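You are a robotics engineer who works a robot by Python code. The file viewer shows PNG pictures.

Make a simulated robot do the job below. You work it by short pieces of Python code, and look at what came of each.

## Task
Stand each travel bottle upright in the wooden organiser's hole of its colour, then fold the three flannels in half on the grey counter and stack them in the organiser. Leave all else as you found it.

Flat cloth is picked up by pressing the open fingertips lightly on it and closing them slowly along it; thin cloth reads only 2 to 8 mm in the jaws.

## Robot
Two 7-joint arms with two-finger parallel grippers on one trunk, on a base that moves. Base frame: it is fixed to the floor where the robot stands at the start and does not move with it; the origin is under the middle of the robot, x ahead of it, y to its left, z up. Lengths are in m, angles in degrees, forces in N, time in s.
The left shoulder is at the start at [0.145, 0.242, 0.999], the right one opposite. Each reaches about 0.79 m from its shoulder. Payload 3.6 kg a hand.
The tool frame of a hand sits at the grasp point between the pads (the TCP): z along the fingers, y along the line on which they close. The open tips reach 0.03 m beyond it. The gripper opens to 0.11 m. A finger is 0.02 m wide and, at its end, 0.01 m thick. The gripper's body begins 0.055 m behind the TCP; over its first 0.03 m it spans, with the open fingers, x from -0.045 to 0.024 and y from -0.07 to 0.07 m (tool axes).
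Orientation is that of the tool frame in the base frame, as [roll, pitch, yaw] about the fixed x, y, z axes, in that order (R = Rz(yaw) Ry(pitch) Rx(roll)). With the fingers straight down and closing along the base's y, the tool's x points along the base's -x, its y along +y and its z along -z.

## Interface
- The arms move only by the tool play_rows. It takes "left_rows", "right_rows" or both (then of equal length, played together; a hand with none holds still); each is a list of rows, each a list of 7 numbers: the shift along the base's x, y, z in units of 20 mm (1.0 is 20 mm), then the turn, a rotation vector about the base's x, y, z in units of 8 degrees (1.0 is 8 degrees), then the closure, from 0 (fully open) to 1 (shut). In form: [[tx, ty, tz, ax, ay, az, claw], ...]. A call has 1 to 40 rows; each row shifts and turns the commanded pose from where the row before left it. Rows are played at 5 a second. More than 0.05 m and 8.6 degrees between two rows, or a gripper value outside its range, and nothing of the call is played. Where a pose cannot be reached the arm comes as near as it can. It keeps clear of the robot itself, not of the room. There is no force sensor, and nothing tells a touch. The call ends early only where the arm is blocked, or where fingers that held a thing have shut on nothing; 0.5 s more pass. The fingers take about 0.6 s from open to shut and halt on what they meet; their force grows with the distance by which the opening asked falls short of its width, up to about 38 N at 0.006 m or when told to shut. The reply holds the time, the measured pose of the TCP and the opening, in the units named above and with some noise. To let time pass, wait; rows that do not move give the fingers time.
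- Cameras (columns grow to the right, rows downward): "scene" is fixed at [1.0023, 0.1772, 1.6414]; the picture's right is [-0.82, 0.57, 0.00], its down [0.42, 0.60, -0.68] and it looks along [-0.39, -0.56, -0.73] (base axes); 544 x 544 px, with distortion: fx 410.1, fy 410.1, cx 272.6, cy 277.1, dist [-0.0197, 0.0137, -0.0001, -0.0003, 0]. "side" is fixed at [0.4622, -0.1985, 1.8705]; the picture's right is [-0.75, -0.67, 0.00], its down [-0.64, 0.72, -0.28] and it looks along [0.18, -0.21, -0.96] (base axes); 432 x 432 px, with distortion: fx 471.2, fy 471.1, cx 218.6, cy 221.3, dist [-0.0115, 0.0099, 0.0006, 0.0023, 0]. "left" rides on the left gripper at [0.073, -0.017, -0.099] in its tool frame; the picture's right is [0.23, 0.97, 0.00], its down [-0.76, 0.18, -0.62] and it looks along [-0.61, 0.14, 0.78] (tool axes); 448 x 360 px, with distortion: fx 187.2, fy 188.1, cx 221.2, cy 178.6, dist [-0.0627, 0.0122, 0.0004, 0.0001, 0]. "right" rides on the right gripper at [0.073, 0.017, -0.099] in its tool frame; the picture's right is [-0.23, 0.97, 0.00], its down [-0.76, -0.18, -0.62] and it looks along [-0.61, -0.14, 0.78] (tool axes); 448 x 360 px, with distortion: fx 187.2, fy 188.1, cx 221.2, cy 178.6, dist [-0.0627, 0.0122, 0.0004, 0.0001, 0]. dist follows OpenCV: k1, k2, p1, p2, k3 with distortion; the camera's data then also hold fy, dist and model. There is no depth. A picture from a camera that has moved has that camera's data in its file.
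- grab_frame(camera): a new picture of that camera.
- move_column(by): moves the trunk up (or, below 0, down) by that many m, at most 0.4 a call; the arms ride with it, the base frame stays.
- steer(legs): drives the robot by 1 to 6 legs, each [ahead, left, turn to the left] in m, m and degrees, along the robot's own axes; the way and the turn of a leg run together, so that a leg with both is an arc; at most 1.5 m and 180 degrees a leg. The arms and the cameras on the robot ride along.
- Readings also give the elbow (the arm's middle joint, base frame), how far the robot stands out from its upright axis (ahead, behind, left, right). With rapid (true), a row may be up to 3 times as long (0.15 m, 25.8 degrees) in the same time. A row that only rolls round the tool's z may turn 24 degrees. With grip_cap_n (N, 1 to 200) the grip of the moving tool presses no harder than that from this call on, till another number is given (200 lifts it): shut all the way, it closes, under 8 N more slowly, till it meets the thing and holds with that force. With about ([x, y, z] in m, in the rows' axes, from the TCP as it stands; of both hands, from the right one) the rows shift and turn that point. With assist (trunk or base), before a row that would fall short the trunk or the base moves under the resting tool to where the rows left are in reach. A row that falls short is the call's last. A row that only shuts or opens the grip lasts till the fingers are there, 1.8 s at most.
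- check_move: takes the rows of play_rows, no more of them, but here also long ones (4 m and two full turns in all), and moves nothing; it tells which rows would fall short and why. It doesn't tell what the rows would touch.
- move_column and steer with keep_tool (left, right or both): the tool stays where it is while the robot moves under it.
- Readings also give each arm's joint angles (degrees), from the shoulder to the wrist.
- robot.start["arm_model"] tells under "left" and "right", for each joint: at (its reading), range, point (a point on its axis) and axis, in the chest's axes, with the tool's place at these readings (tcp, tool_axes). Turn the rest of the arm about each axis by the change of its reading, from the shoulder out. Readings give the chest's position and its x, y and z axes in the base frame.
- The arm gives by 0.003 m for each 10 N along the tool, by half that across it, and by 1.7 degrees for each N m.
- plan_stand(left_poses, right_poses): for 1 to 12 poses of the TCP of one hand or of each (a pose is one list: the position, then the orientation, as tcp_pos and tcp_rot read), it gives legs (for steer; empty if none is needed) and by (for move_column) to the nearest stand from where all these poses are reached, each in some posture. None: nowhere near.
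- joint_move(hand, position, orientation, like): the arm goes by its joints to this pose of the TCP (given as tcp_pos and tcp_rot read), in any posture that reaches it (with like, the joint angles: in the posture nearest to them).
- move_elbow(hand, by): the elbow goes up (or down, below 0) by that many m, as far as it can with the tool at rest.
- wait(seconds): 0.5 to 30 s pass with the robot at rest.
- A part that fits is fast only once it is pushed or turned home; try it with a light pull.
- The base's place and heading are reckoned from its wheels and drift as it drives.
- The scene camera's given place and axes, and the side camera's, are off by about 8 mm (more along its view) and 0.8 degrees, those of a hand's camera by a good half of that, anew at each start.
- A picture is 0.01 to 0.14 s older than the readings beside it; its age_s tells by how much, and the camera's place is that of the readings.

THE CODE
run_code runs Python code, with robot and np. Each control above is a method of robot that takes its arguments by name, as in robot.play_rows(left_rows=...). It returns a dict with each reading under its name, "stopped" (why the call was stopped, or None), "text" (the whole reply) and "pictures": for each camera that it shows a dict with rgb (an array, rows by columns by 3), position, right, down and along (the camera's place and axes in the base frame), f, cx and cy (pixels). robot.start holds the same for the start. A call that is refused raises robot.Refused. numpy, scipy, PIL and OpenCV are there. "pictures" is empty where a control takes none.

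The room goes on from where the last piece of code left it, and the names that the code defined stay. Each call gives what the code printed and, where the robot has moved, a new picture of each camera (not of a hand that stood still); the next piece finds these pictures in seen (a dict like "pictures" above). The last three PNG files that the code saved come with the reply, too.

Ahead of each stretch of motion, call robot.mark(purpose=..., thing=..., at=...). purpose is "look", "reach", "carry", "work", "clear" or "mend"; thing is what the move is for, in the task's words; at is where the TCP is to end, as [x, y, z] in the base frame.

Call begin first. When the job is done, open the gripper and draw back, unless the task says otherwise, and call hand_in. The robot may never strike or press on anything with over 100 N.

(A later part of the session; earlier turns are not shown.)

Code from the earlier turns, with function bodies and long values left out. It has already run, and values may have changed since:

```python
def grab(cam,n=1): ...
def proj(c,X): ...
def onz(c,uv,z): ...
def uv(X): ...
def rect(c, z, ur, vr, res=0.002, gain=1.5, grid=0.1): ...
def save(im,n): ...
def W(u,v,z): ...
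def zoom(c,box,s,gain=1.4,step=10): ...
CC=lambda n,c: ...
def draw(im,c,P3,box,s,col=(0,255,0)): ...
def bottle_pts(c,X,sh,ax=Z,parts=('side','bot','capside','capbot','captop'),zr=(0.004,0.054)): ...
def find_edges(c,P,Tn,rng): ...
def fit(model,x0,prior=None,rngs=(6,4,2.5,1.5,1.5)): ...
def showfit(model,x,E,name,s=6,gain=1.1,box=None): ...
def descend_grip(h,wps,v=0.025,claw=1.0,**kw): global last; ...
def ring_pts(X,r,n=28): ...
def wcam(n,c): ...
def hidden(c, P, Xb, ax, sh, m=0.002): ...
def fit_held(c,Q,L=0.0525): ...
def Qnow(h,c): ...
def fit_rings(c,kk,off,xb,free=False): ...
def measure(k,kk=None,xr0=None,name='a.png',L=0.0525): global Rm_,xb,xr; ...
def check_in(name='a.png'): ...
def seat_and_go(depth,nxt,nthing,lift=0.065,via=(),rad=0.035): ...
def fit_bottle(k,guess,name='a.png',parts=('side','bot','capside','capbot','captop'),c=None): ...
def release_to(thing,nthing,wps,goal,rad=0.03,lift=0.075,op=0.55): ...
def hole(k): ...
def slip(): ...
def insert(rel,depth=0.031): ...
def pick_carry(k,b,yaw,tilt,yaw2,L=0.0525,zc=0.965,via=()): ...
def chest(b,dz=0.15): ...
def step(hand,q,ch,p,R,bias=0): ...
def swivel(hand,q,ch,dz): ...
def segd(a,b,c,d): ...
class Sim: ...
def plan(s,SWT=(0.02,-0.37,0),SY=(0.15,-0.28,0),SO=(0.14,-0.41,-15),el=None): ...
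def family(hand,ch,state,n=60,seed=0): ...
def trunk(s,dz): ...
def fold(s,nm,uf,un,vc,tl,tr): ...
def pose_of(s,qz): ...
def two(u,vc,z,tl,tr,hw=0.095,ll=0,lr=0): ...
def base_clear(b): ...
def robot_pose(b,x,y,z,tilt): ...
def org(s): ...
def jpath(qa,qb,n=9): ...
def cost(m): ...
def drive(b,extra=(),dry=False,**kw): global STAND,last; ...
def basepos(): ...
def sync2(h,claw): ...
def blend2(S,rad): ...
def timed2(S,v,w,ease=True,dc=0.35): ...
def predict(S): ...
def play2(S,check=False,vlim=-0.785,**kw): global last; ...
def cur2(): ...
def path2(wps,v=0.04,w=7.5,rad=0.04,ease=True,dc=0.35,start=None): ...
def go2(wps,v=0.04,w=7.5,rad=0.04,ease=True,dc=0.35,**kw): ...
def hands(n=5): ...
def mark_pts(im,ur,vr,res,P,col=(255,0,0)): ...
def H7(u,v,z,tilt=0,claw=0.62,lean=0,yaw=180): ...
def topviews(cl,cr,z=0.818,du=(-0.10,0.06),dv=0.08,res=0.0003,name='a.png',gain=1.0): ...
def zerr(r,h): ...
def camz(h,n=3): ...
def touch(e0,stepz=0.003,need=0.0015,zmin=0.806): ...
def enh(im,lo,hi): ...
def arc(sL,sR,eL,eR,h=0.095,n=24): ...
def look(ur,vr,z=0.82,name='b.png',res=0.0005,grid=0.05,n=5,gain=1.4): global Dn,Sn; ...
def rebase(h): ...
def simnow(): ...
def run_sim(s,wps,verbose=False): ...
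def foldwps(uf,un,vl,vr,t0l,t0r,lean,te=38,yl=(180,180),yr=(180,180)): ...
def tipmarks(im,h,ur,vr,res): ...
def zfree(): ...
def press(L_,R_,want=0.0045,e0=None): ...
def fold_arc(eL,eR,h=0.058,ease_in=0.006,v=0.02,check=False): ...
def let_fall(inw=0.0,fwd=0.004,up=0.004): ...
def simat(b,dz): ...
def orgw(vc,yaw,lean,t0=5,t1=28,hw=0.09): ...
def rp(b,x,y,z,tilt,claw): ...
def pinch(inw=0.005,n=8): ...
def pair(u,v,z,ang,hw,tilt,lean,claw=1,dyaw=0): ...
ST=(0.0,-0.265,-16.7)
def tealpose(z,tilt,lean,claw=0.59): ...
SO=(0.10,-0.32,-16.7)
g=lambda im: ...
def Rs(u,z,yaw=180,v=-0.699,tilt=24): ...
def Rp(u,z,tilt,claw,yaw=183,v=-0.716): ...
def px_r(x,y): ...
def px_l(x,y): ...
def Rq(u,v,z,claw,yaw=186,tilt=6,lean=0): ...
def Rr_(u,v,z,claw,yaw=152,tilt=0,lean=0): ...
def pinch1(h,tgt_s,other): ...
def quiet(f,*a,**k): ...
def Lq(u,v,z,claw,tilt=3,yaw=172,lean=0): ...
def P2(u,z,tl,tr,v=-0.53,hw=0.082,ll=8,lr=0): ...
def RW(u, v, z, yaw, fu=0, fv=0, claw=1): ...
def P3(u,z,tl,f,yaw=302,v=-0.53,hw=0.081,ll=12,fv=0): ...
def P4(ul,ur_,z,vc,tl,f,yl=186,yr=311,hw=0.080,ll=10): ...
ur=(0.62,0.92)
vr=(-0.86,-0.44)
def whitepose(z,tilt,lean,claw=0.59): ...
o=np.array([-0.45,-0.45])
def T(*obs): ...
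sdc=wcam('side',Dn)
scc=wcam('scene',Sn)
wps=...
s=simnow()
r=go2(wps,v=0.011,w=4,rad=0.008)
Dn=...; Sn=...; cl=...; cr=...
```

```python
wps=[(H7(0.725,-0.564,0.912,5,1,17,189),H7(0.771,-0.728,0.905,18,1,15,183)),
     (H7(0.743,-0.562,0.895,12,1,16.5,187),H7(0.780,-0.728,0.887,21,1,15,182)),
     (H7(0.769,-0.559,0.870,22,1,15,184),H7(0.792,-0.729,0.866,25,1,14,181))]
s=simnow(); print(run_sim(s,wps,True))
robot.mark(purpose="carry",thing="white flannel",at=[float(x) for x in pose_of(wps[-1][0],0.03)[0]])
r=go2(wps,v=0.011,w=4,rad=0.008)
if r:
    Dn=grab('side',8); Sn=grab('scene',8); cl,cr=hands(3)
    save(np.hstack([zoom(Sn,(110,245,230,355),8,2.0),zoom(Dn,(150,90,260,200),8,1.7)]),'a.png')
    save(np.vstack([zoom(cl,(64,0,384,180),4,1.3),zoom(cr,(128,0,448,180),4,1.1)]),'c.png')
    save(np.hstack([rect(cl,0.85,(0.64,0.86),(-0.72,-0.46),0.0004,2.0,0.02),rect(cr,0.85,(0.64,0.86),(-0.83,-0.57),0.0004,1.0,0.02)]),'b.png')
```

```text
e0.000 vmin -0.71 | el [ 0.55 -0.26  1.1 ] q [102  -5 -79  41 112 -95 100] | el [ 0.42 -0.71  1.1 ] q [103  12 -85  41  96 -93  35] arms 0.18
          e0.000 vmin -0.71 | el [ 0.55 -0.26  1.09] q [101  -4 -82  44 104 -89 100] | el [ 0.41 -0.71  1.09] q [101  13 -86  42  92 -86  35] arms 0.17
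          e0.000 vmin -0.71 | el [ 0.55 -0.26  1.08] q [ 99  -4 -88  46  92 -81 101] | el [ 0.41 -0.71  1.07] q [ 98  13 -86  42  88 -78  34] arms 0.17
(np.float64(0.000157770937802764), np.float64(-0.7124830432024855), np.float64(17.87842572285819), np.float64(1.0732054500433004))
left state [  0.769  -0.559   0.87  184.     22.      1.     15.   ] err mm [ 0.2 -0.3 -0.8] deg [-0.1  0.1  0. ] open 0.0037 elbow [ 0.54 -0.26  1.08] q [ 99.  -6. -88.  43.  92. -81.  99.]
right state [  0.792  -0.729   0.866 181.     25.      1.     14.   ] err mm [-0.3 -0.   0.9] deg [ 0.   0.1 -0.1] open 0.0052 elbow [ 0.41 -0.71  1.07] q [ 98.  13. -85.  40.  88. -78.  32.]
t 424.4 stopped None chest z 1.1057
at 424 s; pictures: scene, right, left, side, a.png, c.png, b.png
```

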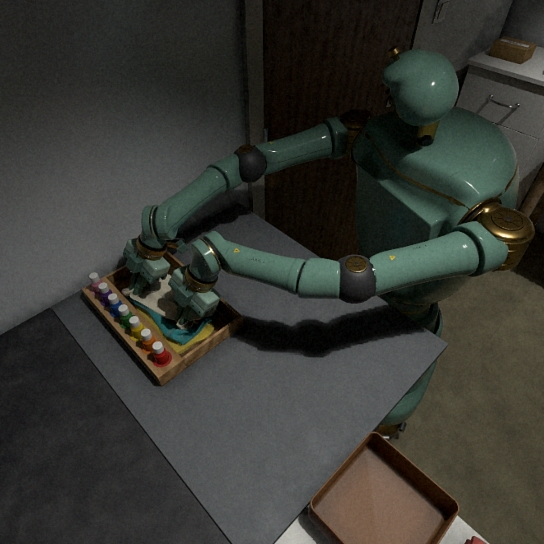

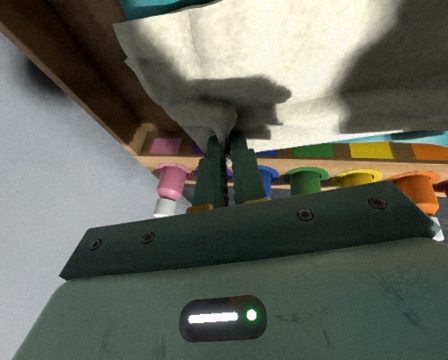

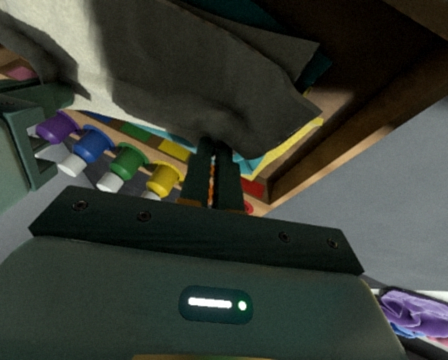

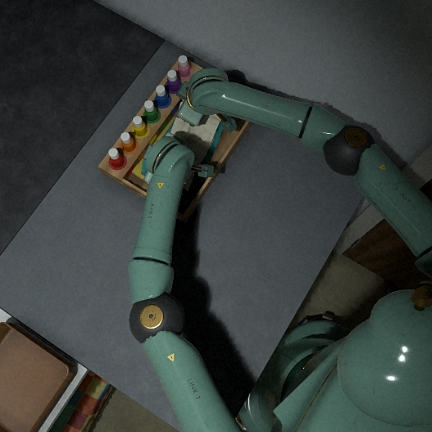

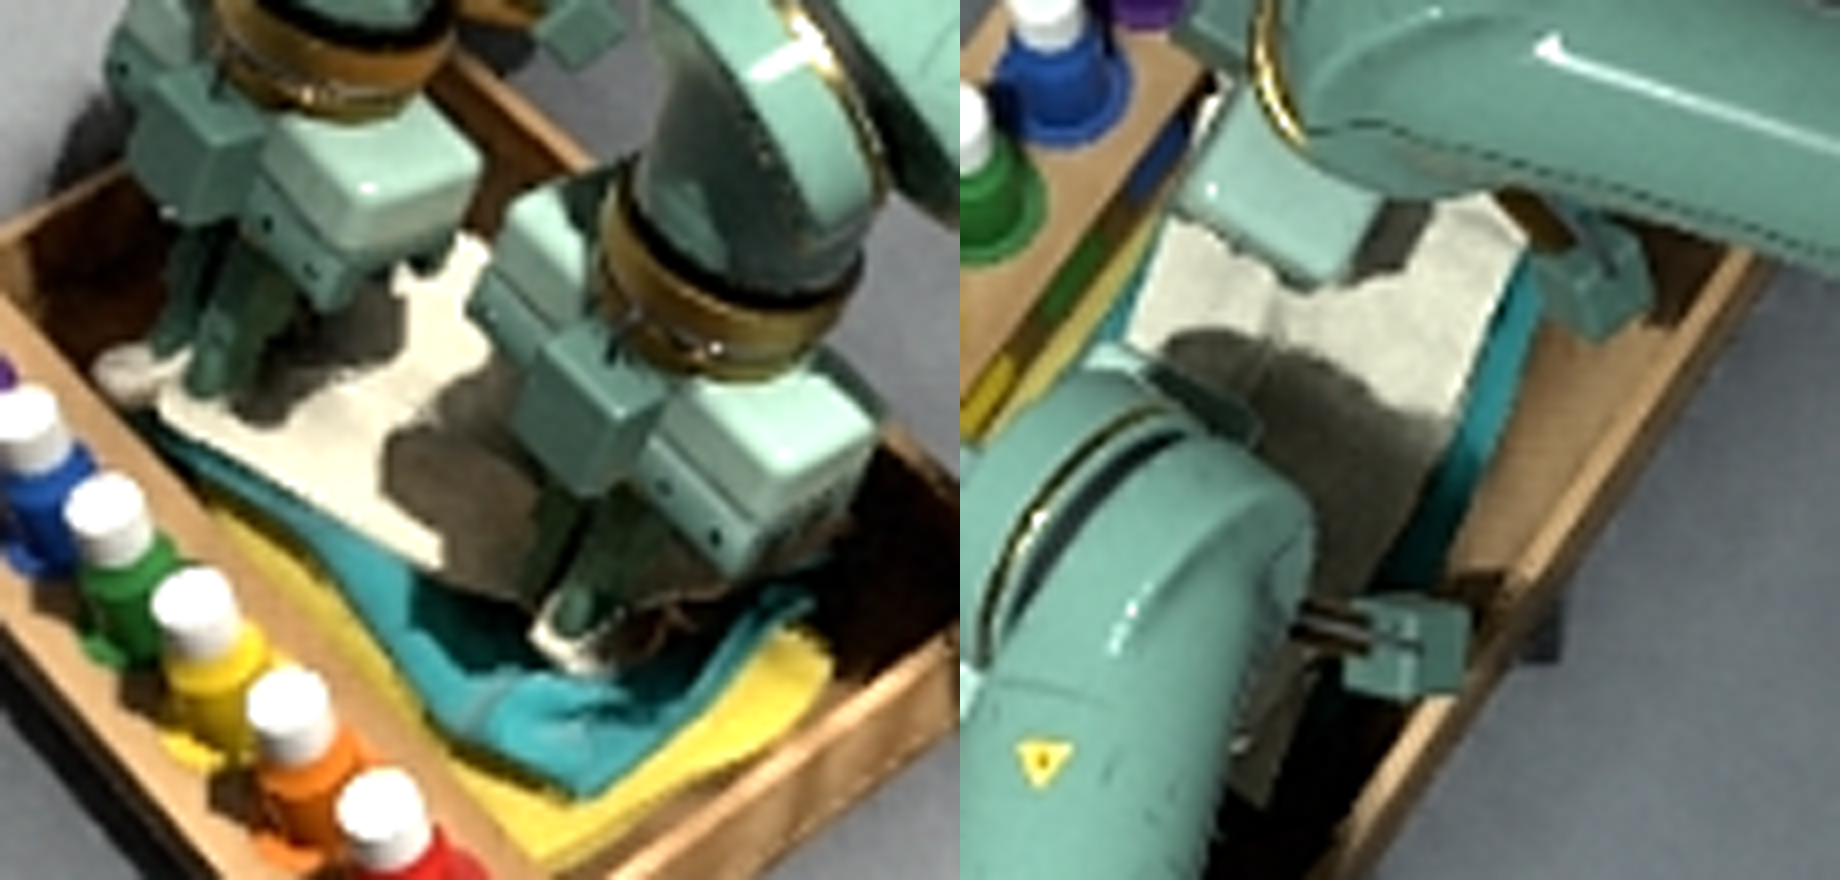

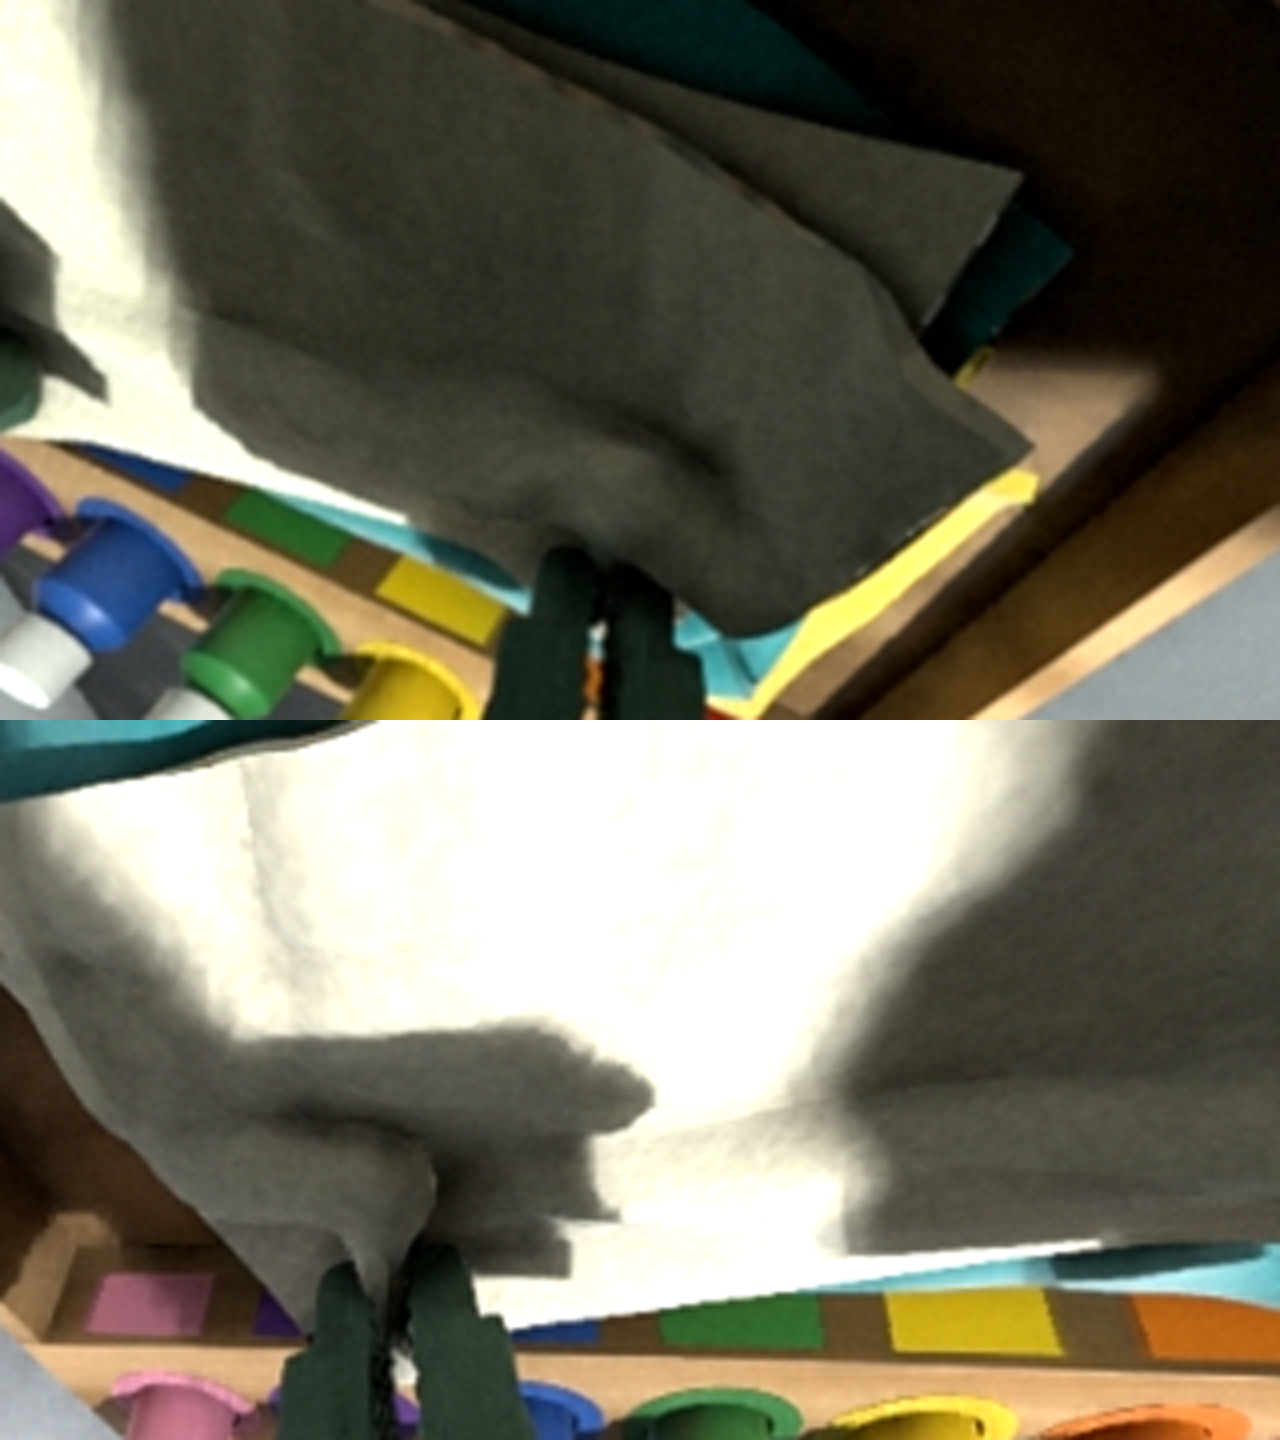

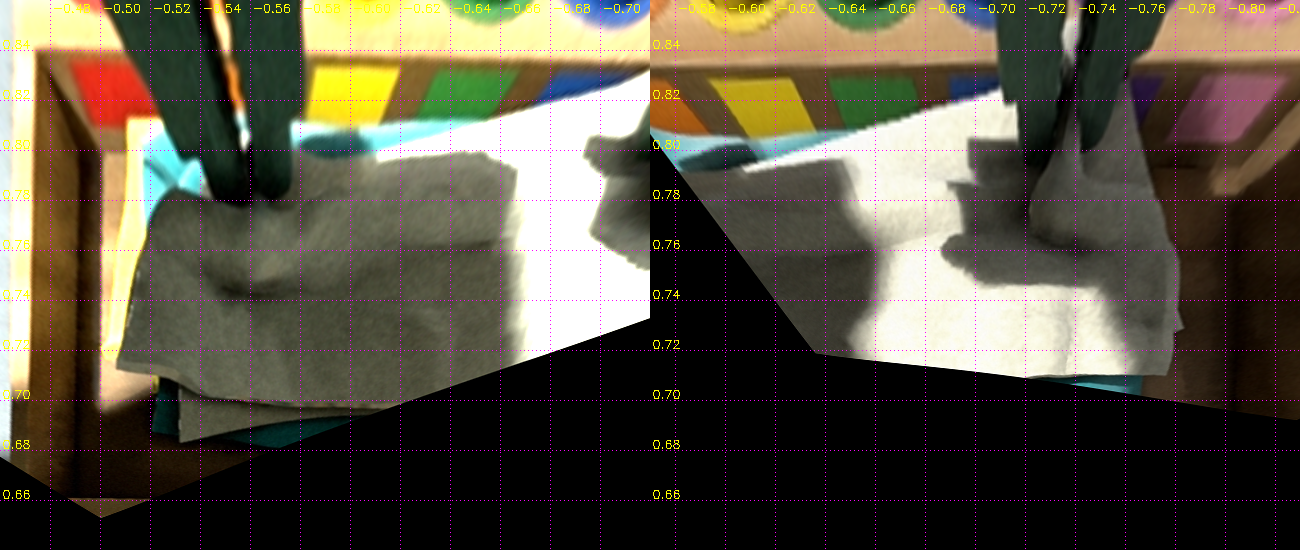

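```python
sdc=wcam('side',Dn); scc=wcam('scene',Sn)
for z in (0.845,0.855,0.865,0.875):
    X=onz(cl,np.array([64+1033/4,447/4])+o,z)
    print(z,uv(X).round(3),'side px',np.round(proj(sdc,X),1),'scene px',np.round(proj(scc,X),1))
save(np.hstack([zoom(Dn,(165,160,215,205),18,2.8),zoom(Sn,(175,295,225,340),18,2.8)]),'a.png')
```

```text
0.845 [ 0.715 -0.504  0.845] side px [169.5 193.1] scene px [213.5 323.6]
0.855 [ 0.71  -0.508  0.855] side px [171.8 191.4] scene px [213.7 318.9]
0.865 [ 0.705 -0.512  0.865] side px [174.2 189.7] scene px [213.9 314.2]
0.875 [ 0.7   -0.516  0.875] side px [176.6 187.9] scene px [214.1 309.5]
at 424 s; pictures: a.png
```

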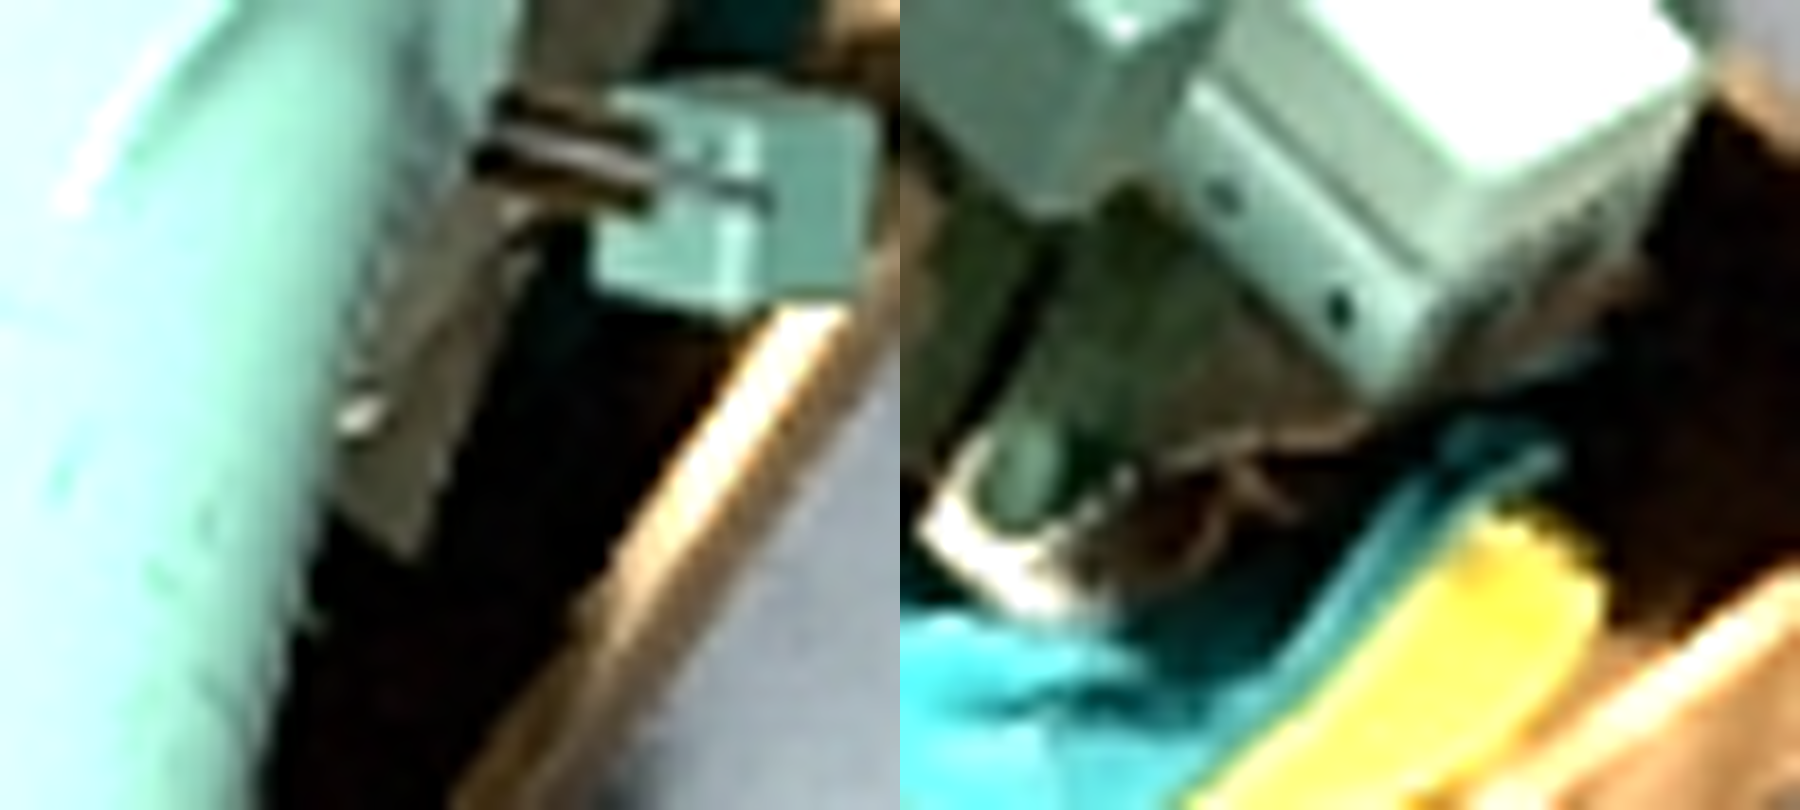

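```python
wps=[(H7(0.773,-0.556,0.874,22,0.62,15,184),H7(0.793,-0.733,0.871,25,0.62,14,181)),
     (H7(0.773,-0.556,0.905,21,0.6,15,183),H7(0.788,-0.731,0.90,23,0.6,14,180)),
     (H7(0.735,-0.551,0.95,12,0.6,15,180),H7(0.738,-0.729,0.95,12,0.6,14,178))]
s=simnow(); print(run_sim(s,wps,True))
robot.mark(purpose="clear",thing="white flannel",at=[float(x) for x in pose_of(wps[-1][0],0.03)[0]])
S0=cur2(); S1=np.r_[wps[0][0],wps[0][1]]
S=np.vstack([[S0+(S1-S0)*f for f in (0.3,0.65,1.0)],path2(wps[1:],v=0.02,w=5,rad=0.02,start=S1)])
r=play2(S)
if r:
    Dn=grab('side',8); Sn=grab('scene',8); cl,cr=hands(3)
    save(np.hstack([zoom(Sn,(110,245,230,355),8,2.0),zoom(Dn,(150,90,260,200),8,1.7)]),'a.png')
    save(np.hstack([rect(cl,0.85,(0.64,0.86),(-0.72,-0.46),0.0004,1.6,0.02),rect(cr,0.85,(0.64,0.86),(-0.83,-0.57),0.0004,1.0,0.02)]),'b.png')
```

```text
e0.000 vmin -0.71 | el [ 0.55 -0.26  1.08] q [100  -4 -88  46  93 -81 100] | el [ 0.41 -0.71  1.07] q [ 98  13 -85  41  88 -79  33] arms 0.18
          e0.000 vmin -0.71 | el [ 0.55 -0.26  1.1 ] q [102  -4 -86  46  96 -85  98] | el [ 0.41 -0.71  1.09] q [101  13 -84  41  91 -85  36] arms 0.18
          e0.000 vmin -0.72 | el [ 0.56 -0.24  1.12] q [106  -1 -81  51 109 -96  99] | el [ 0.41 -0.72  1.12] q [ 107   15  -83   46  105 -109   49] arms 0.18
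(np.float64(0.0001443833074769463), np.float64(-0.7198755762993497), np.float64(19.15258133451935), np.float64(1.0730338426691437))
left state [  0.735  -0.551   0.95  180.     12.      0.6    15.   ] err mm [ 0.4  0.2 -0.1] deg [-0.1  0.1  0. ] open 0.0445 elbow [ 0.55 -0.24  1.12] q [105.  -2. -80.  48. 108. -96.  98.]
right state [  0.738  -0.729   0.95  178.     12.      0.6    14.   ] err mm [0.2 0.1 0.3] deg [0.1 0.  0. ] open 0.0422 elbow [ 0.41 -0.71  1.12] q [ 106.   14.  -82.   45.  104. -108.   48.]
t 426.6 stopped None chest z 1.1057
at 427 s; pictures: scene, right, left, side, a.png, b.png
```

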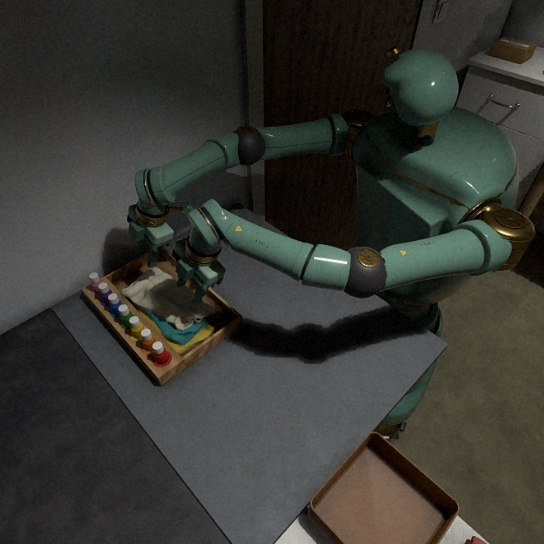

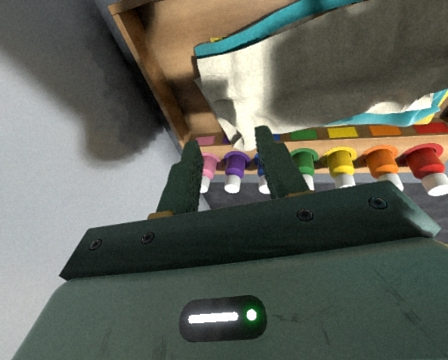

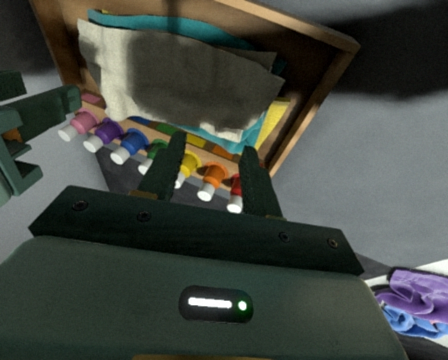

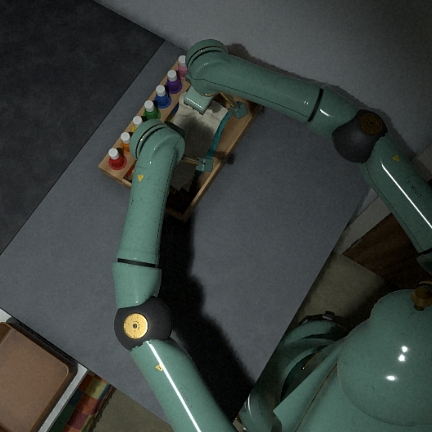

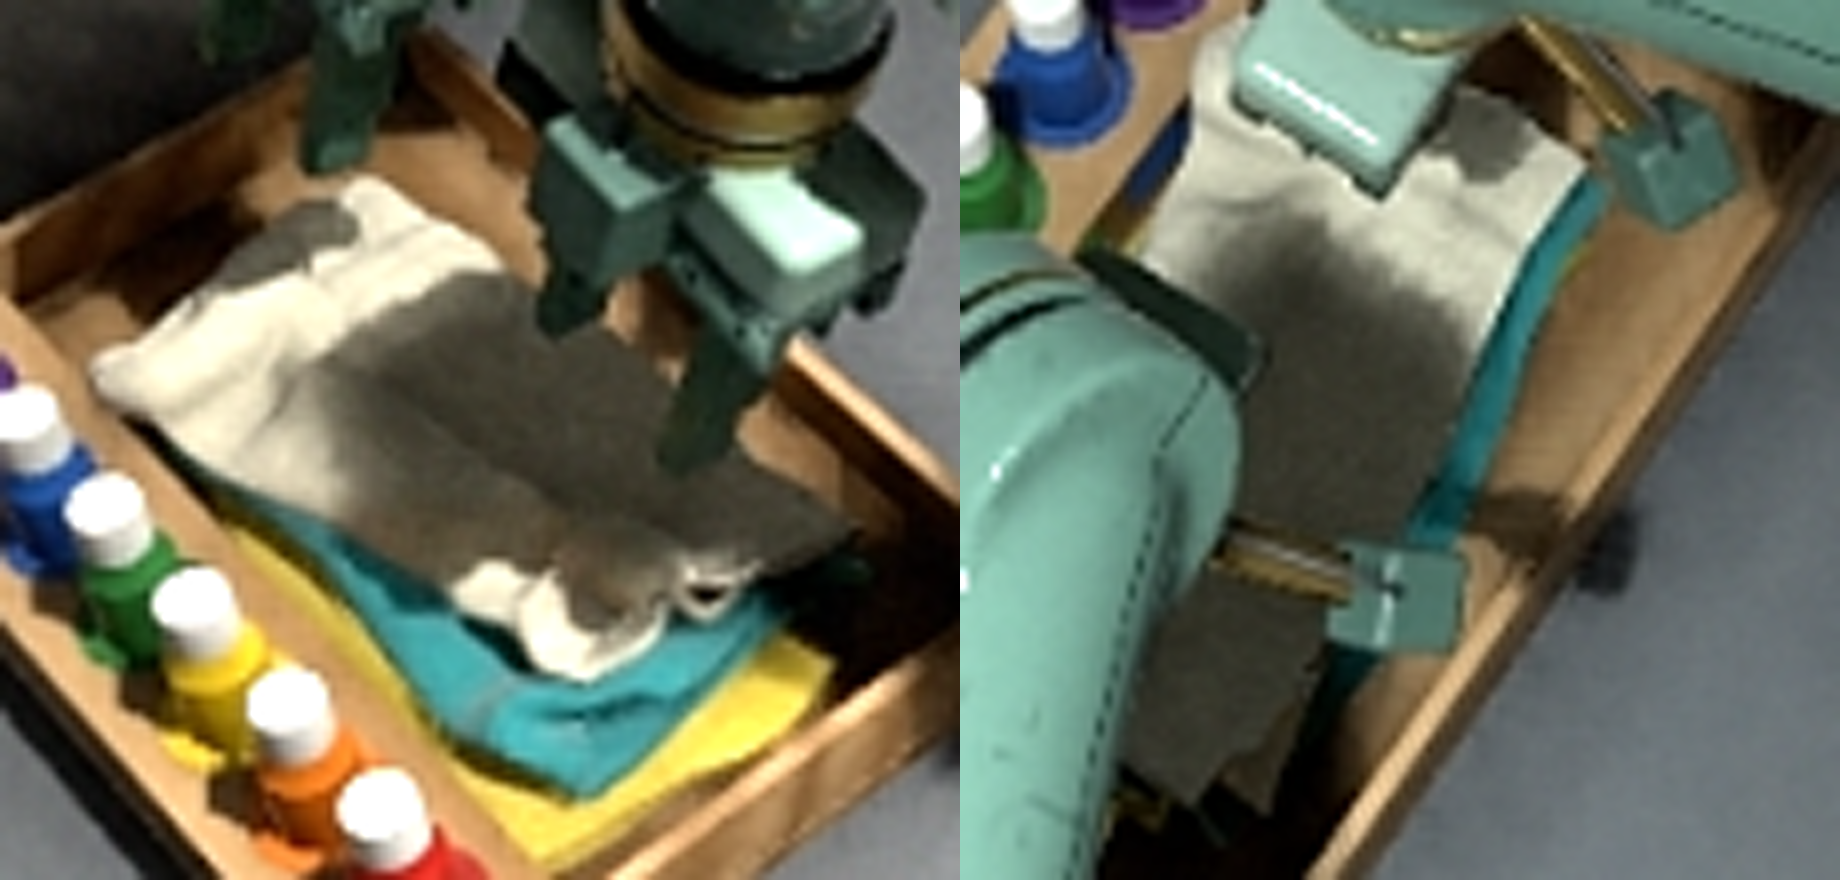

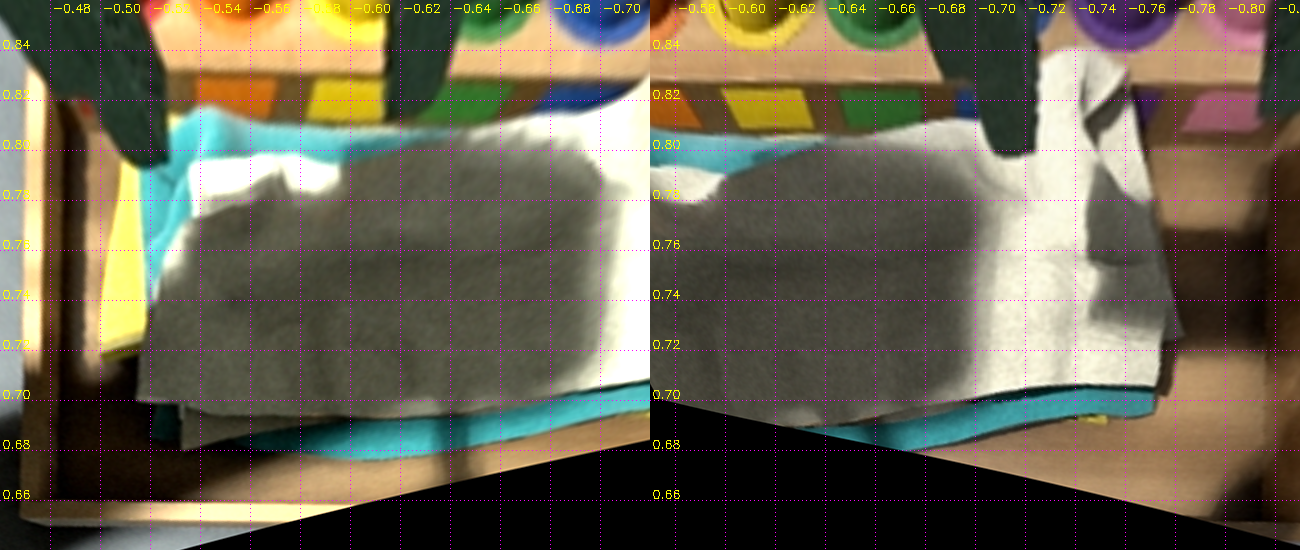

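```python
sdc=wcam('side',Dn); scc=wcam('scene',Sn)
cl,cr=hands(8)
save(np.vstack([zoom(cl,(60,0,320,170),5,1.4),zoom(cr,(188,0,448,170),5,1.0)]),'c.png')
save(zoom(Sn,(112,255,224,345),12,1.6),'a.png')
```

```text
at 427 s; pictures: c.png, a.png
```

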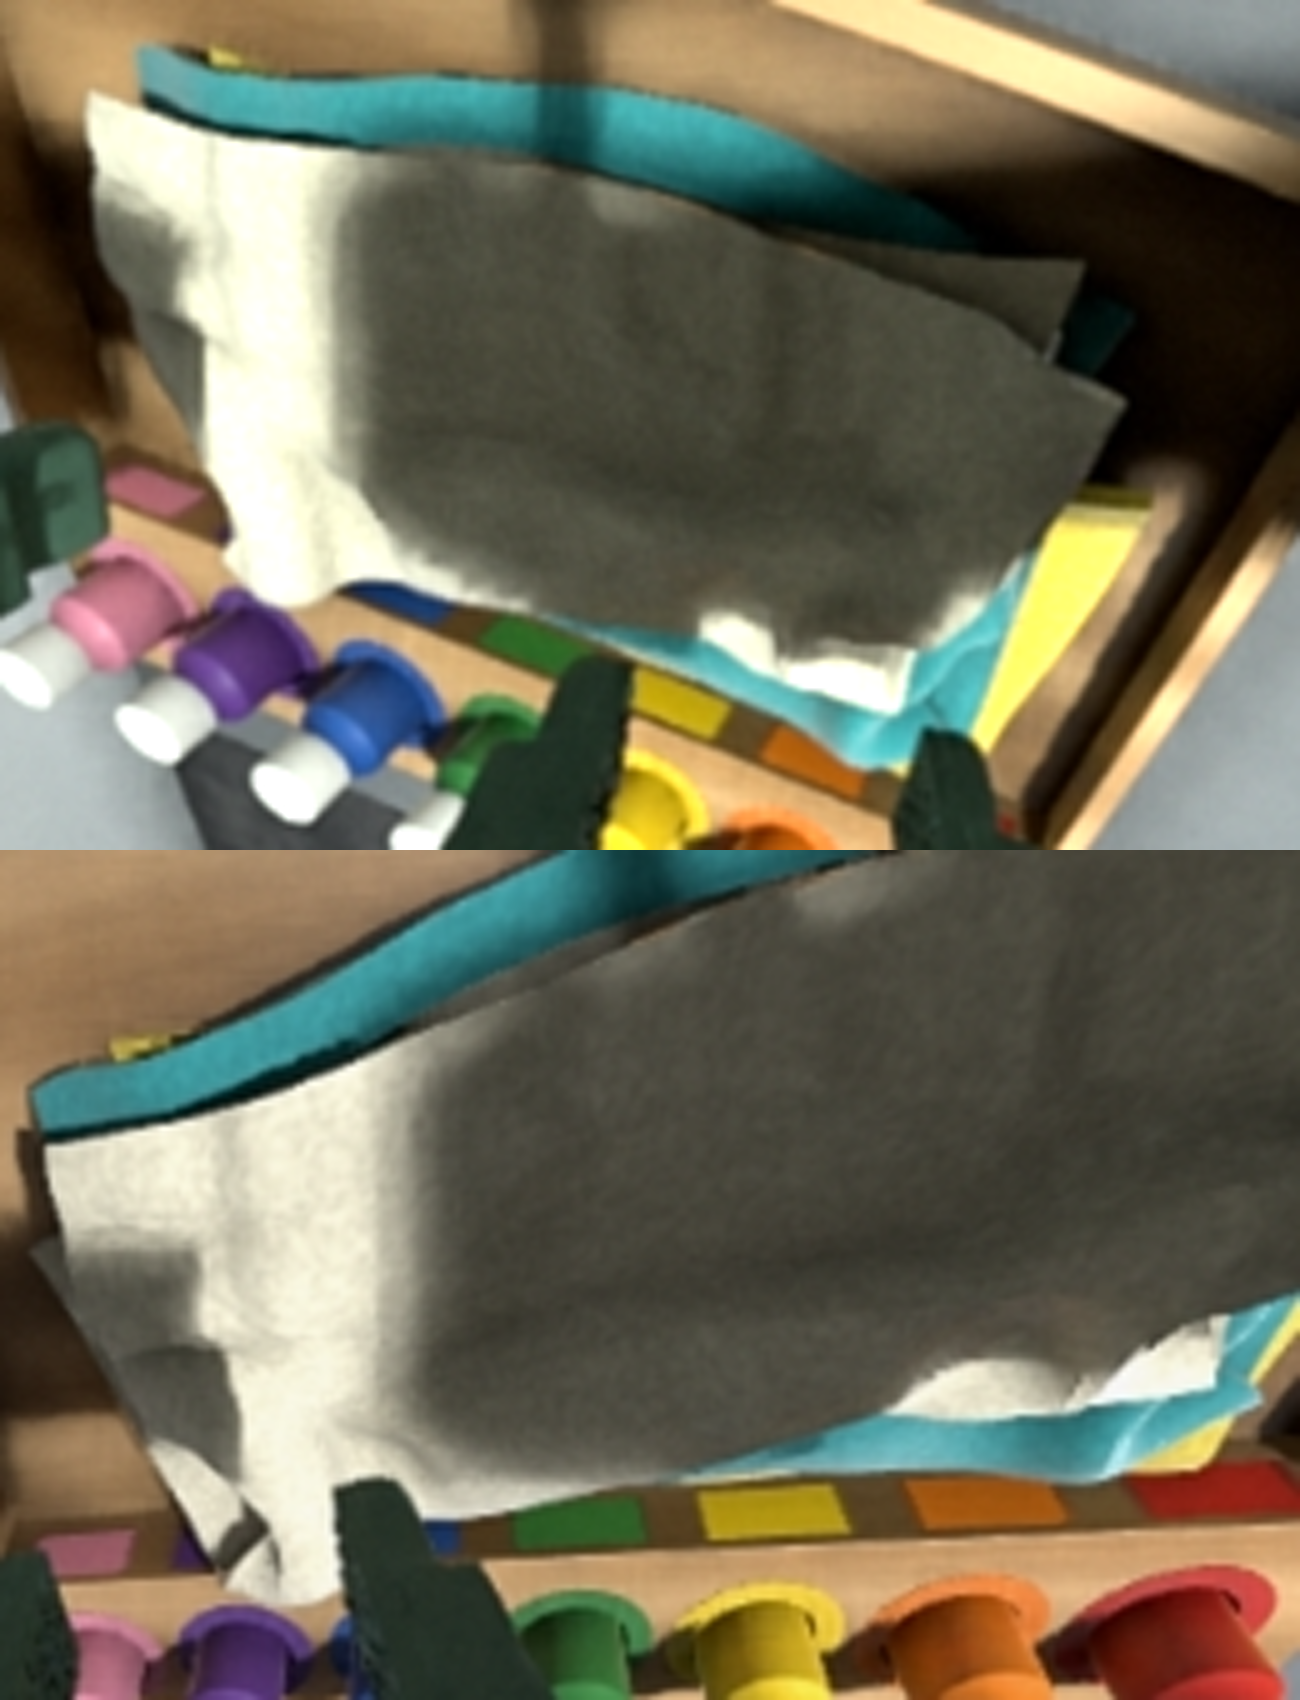

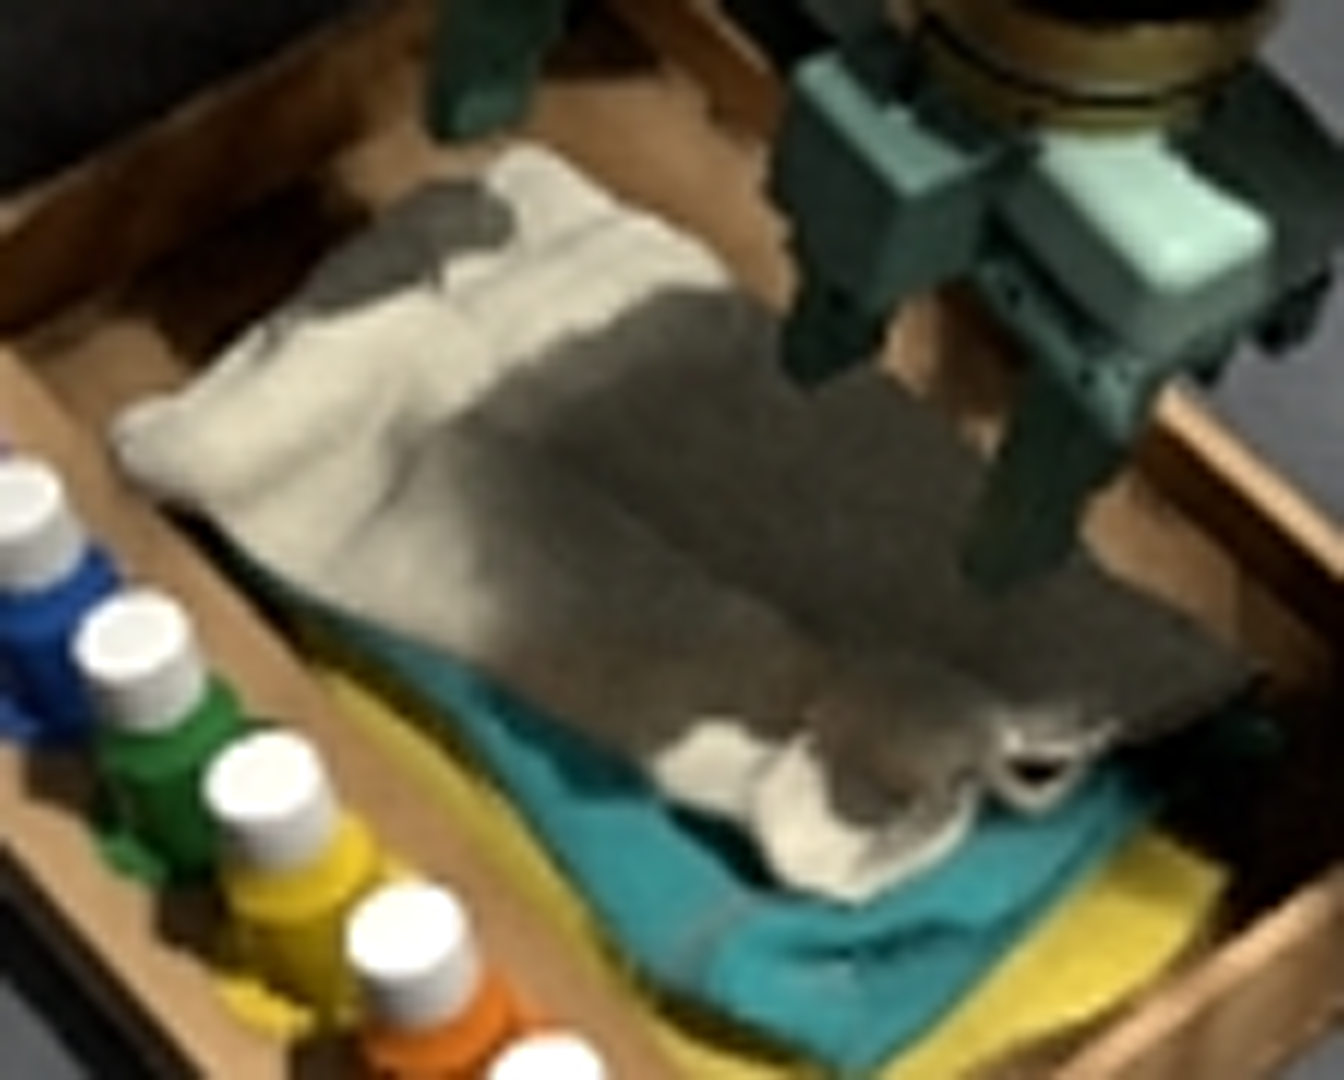

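```python
print('TL',T((sdc,(179.1,191)),(cl,(285.4,80.6))))
print('BL',T((sdc,(189,191.5)),(cl,(277,52)),(scc,(112+1258/12,255+678/12))))
print('TR',T((cl,(60+90/5,92/5)),(cr,(188+45/5,(1143-850)/5)),(sdc,(150+(1592-960)/8,90+165/8))))
print('crease R',T((cl,(104.4,112)),(cr,(232.4,146.4)),(scc,(121.2,291.25))))
print('crease L',T((cl,(60+900/5,712/5)),(cr,(188+1218/5,(1378-850)/5))))
for z in (0.835,0.845): print('BR',uv(onz(cr,np.array([188+30/5,(1252-850)/5])+o,z)).round(3))
drive(ST,dry=True)
```

```text
TL (array([ 0.6949, -0.5156,  0.8672]), array([0.0002, 0.0002]))
BL (array([ 0.6824, -0.5338,  0.8379]), array([0.0003, 0.001 , 0.001 ]))
TR (array([ 0.7104, -0.7677,  0.8436]), array([0.0018, 0.0071, 0.0075]))
crease R (array([ 0.8259, -0.7545,  0.8526]), array([0.003 , 0.0051, 0.0062]))
crease L (array([ 0.794 , -0.5355,  0.8451]), array([0.0023, 0.0023]))
BR [ 0.732 -0.79   0.835]
BR [ 0.728 -0.786  0.845]
leg [-0.11   0.024  0.2  ]
{'bin': 0.119, 'pedal': 0.12, 'leg': 0.044, 'wall': 0.222} min v of extras [np.float64(-0.713)] end [ 0.042 -0.262]
at 427 s; pictures: none, as the robot has not moved
```

```python
wps=[(H7(0.685,-0.515,1.0,8,0.0,12,176),H7(0.695,-0.715,1.0,10,0.0,10,176))]
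s=simnow(); print(run_sim(s,wps,True))
pend=pose_of(wps[-1][0],0.03)[0]+(W(ST[0],ST[1],0)-W(SO[0],SO[1],0))
robot.mark(purpose="clear",thing="wooden organiser",at=[float(x) for x in pend])
r=go2(wps,v=0.025,rad=0.02)
if r and not r['stopped']:
    r=drive(ST)
    for h in('left','right'): sync2(h,0.0)
    Dn=grab('side',8); Sn=grab('scene',8)
    save(np.hstack([zoom(Sn,(75,240,250,390),6,1.7),zoom(Dn,(95,50,270,225),5.143,1.5)[:900]]),'a.png')
    look(ur,vr,z=0.845)
```

```text
e0.000 vmin -0.75 | el [ 0.57 -0.2   1.14] q [ 110    7  -79   67  122 -109  109] | el [ 0.39 -0.75  1.15] q [ 111   22  -81   60  118 -121   64] arms 0.21
(np.float64(9.661730143305209e-05), np.float64(-0.7531845778872999), np.float64(29.990720349231278), np.float64(1.1272827124775144))
left state [  0.685  -0.515   1.    176.      8.      0.     12.   ] err mm [-0.3  0.2 -0.2] deg [ 0.3 -0.   0.1] open 0.1096 elbow [ 0.56 -0.2   1.15] q [ 111.    6.  -81.   66.  122. -108.  108.]
right state [  0.695  -0.715   1.    176.     10.      0.     10.   ] err mm [ 0.1 -0.4  0.5] deg [-0.  -0.3  0.2] open 0.11 elbow [ 0.38 -0.75  1.15] q [ 112.   22.  -84.   59.  119. -119.   62.]
t 428.0 stopped None chest z 1.1062
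leg [-0.11   0.024  0.2  ]
{'bin': 0.119, 'pedal': 0.12, 'leg': 0.044, 'wall': 0.222} min v of extras [np.float64(-0.748)] end [ 0.042 -0.262]
base [  0.004  -0.261 -16.8  ] stopped None t 429.9
left [ 0.585 -0.456  1.029] [-168.0, 8.7, -173.0] 0.1096 elbow [ 0.47 -0.15  1.15]
right [ 0.593 -0.657  1.029] [-169.8, 10.7, -172.9] 0.11 elbow [ 0.29 -0.7   1.15]
at 430 s; pictures: scene, right, left, side, a.png, b.png
```

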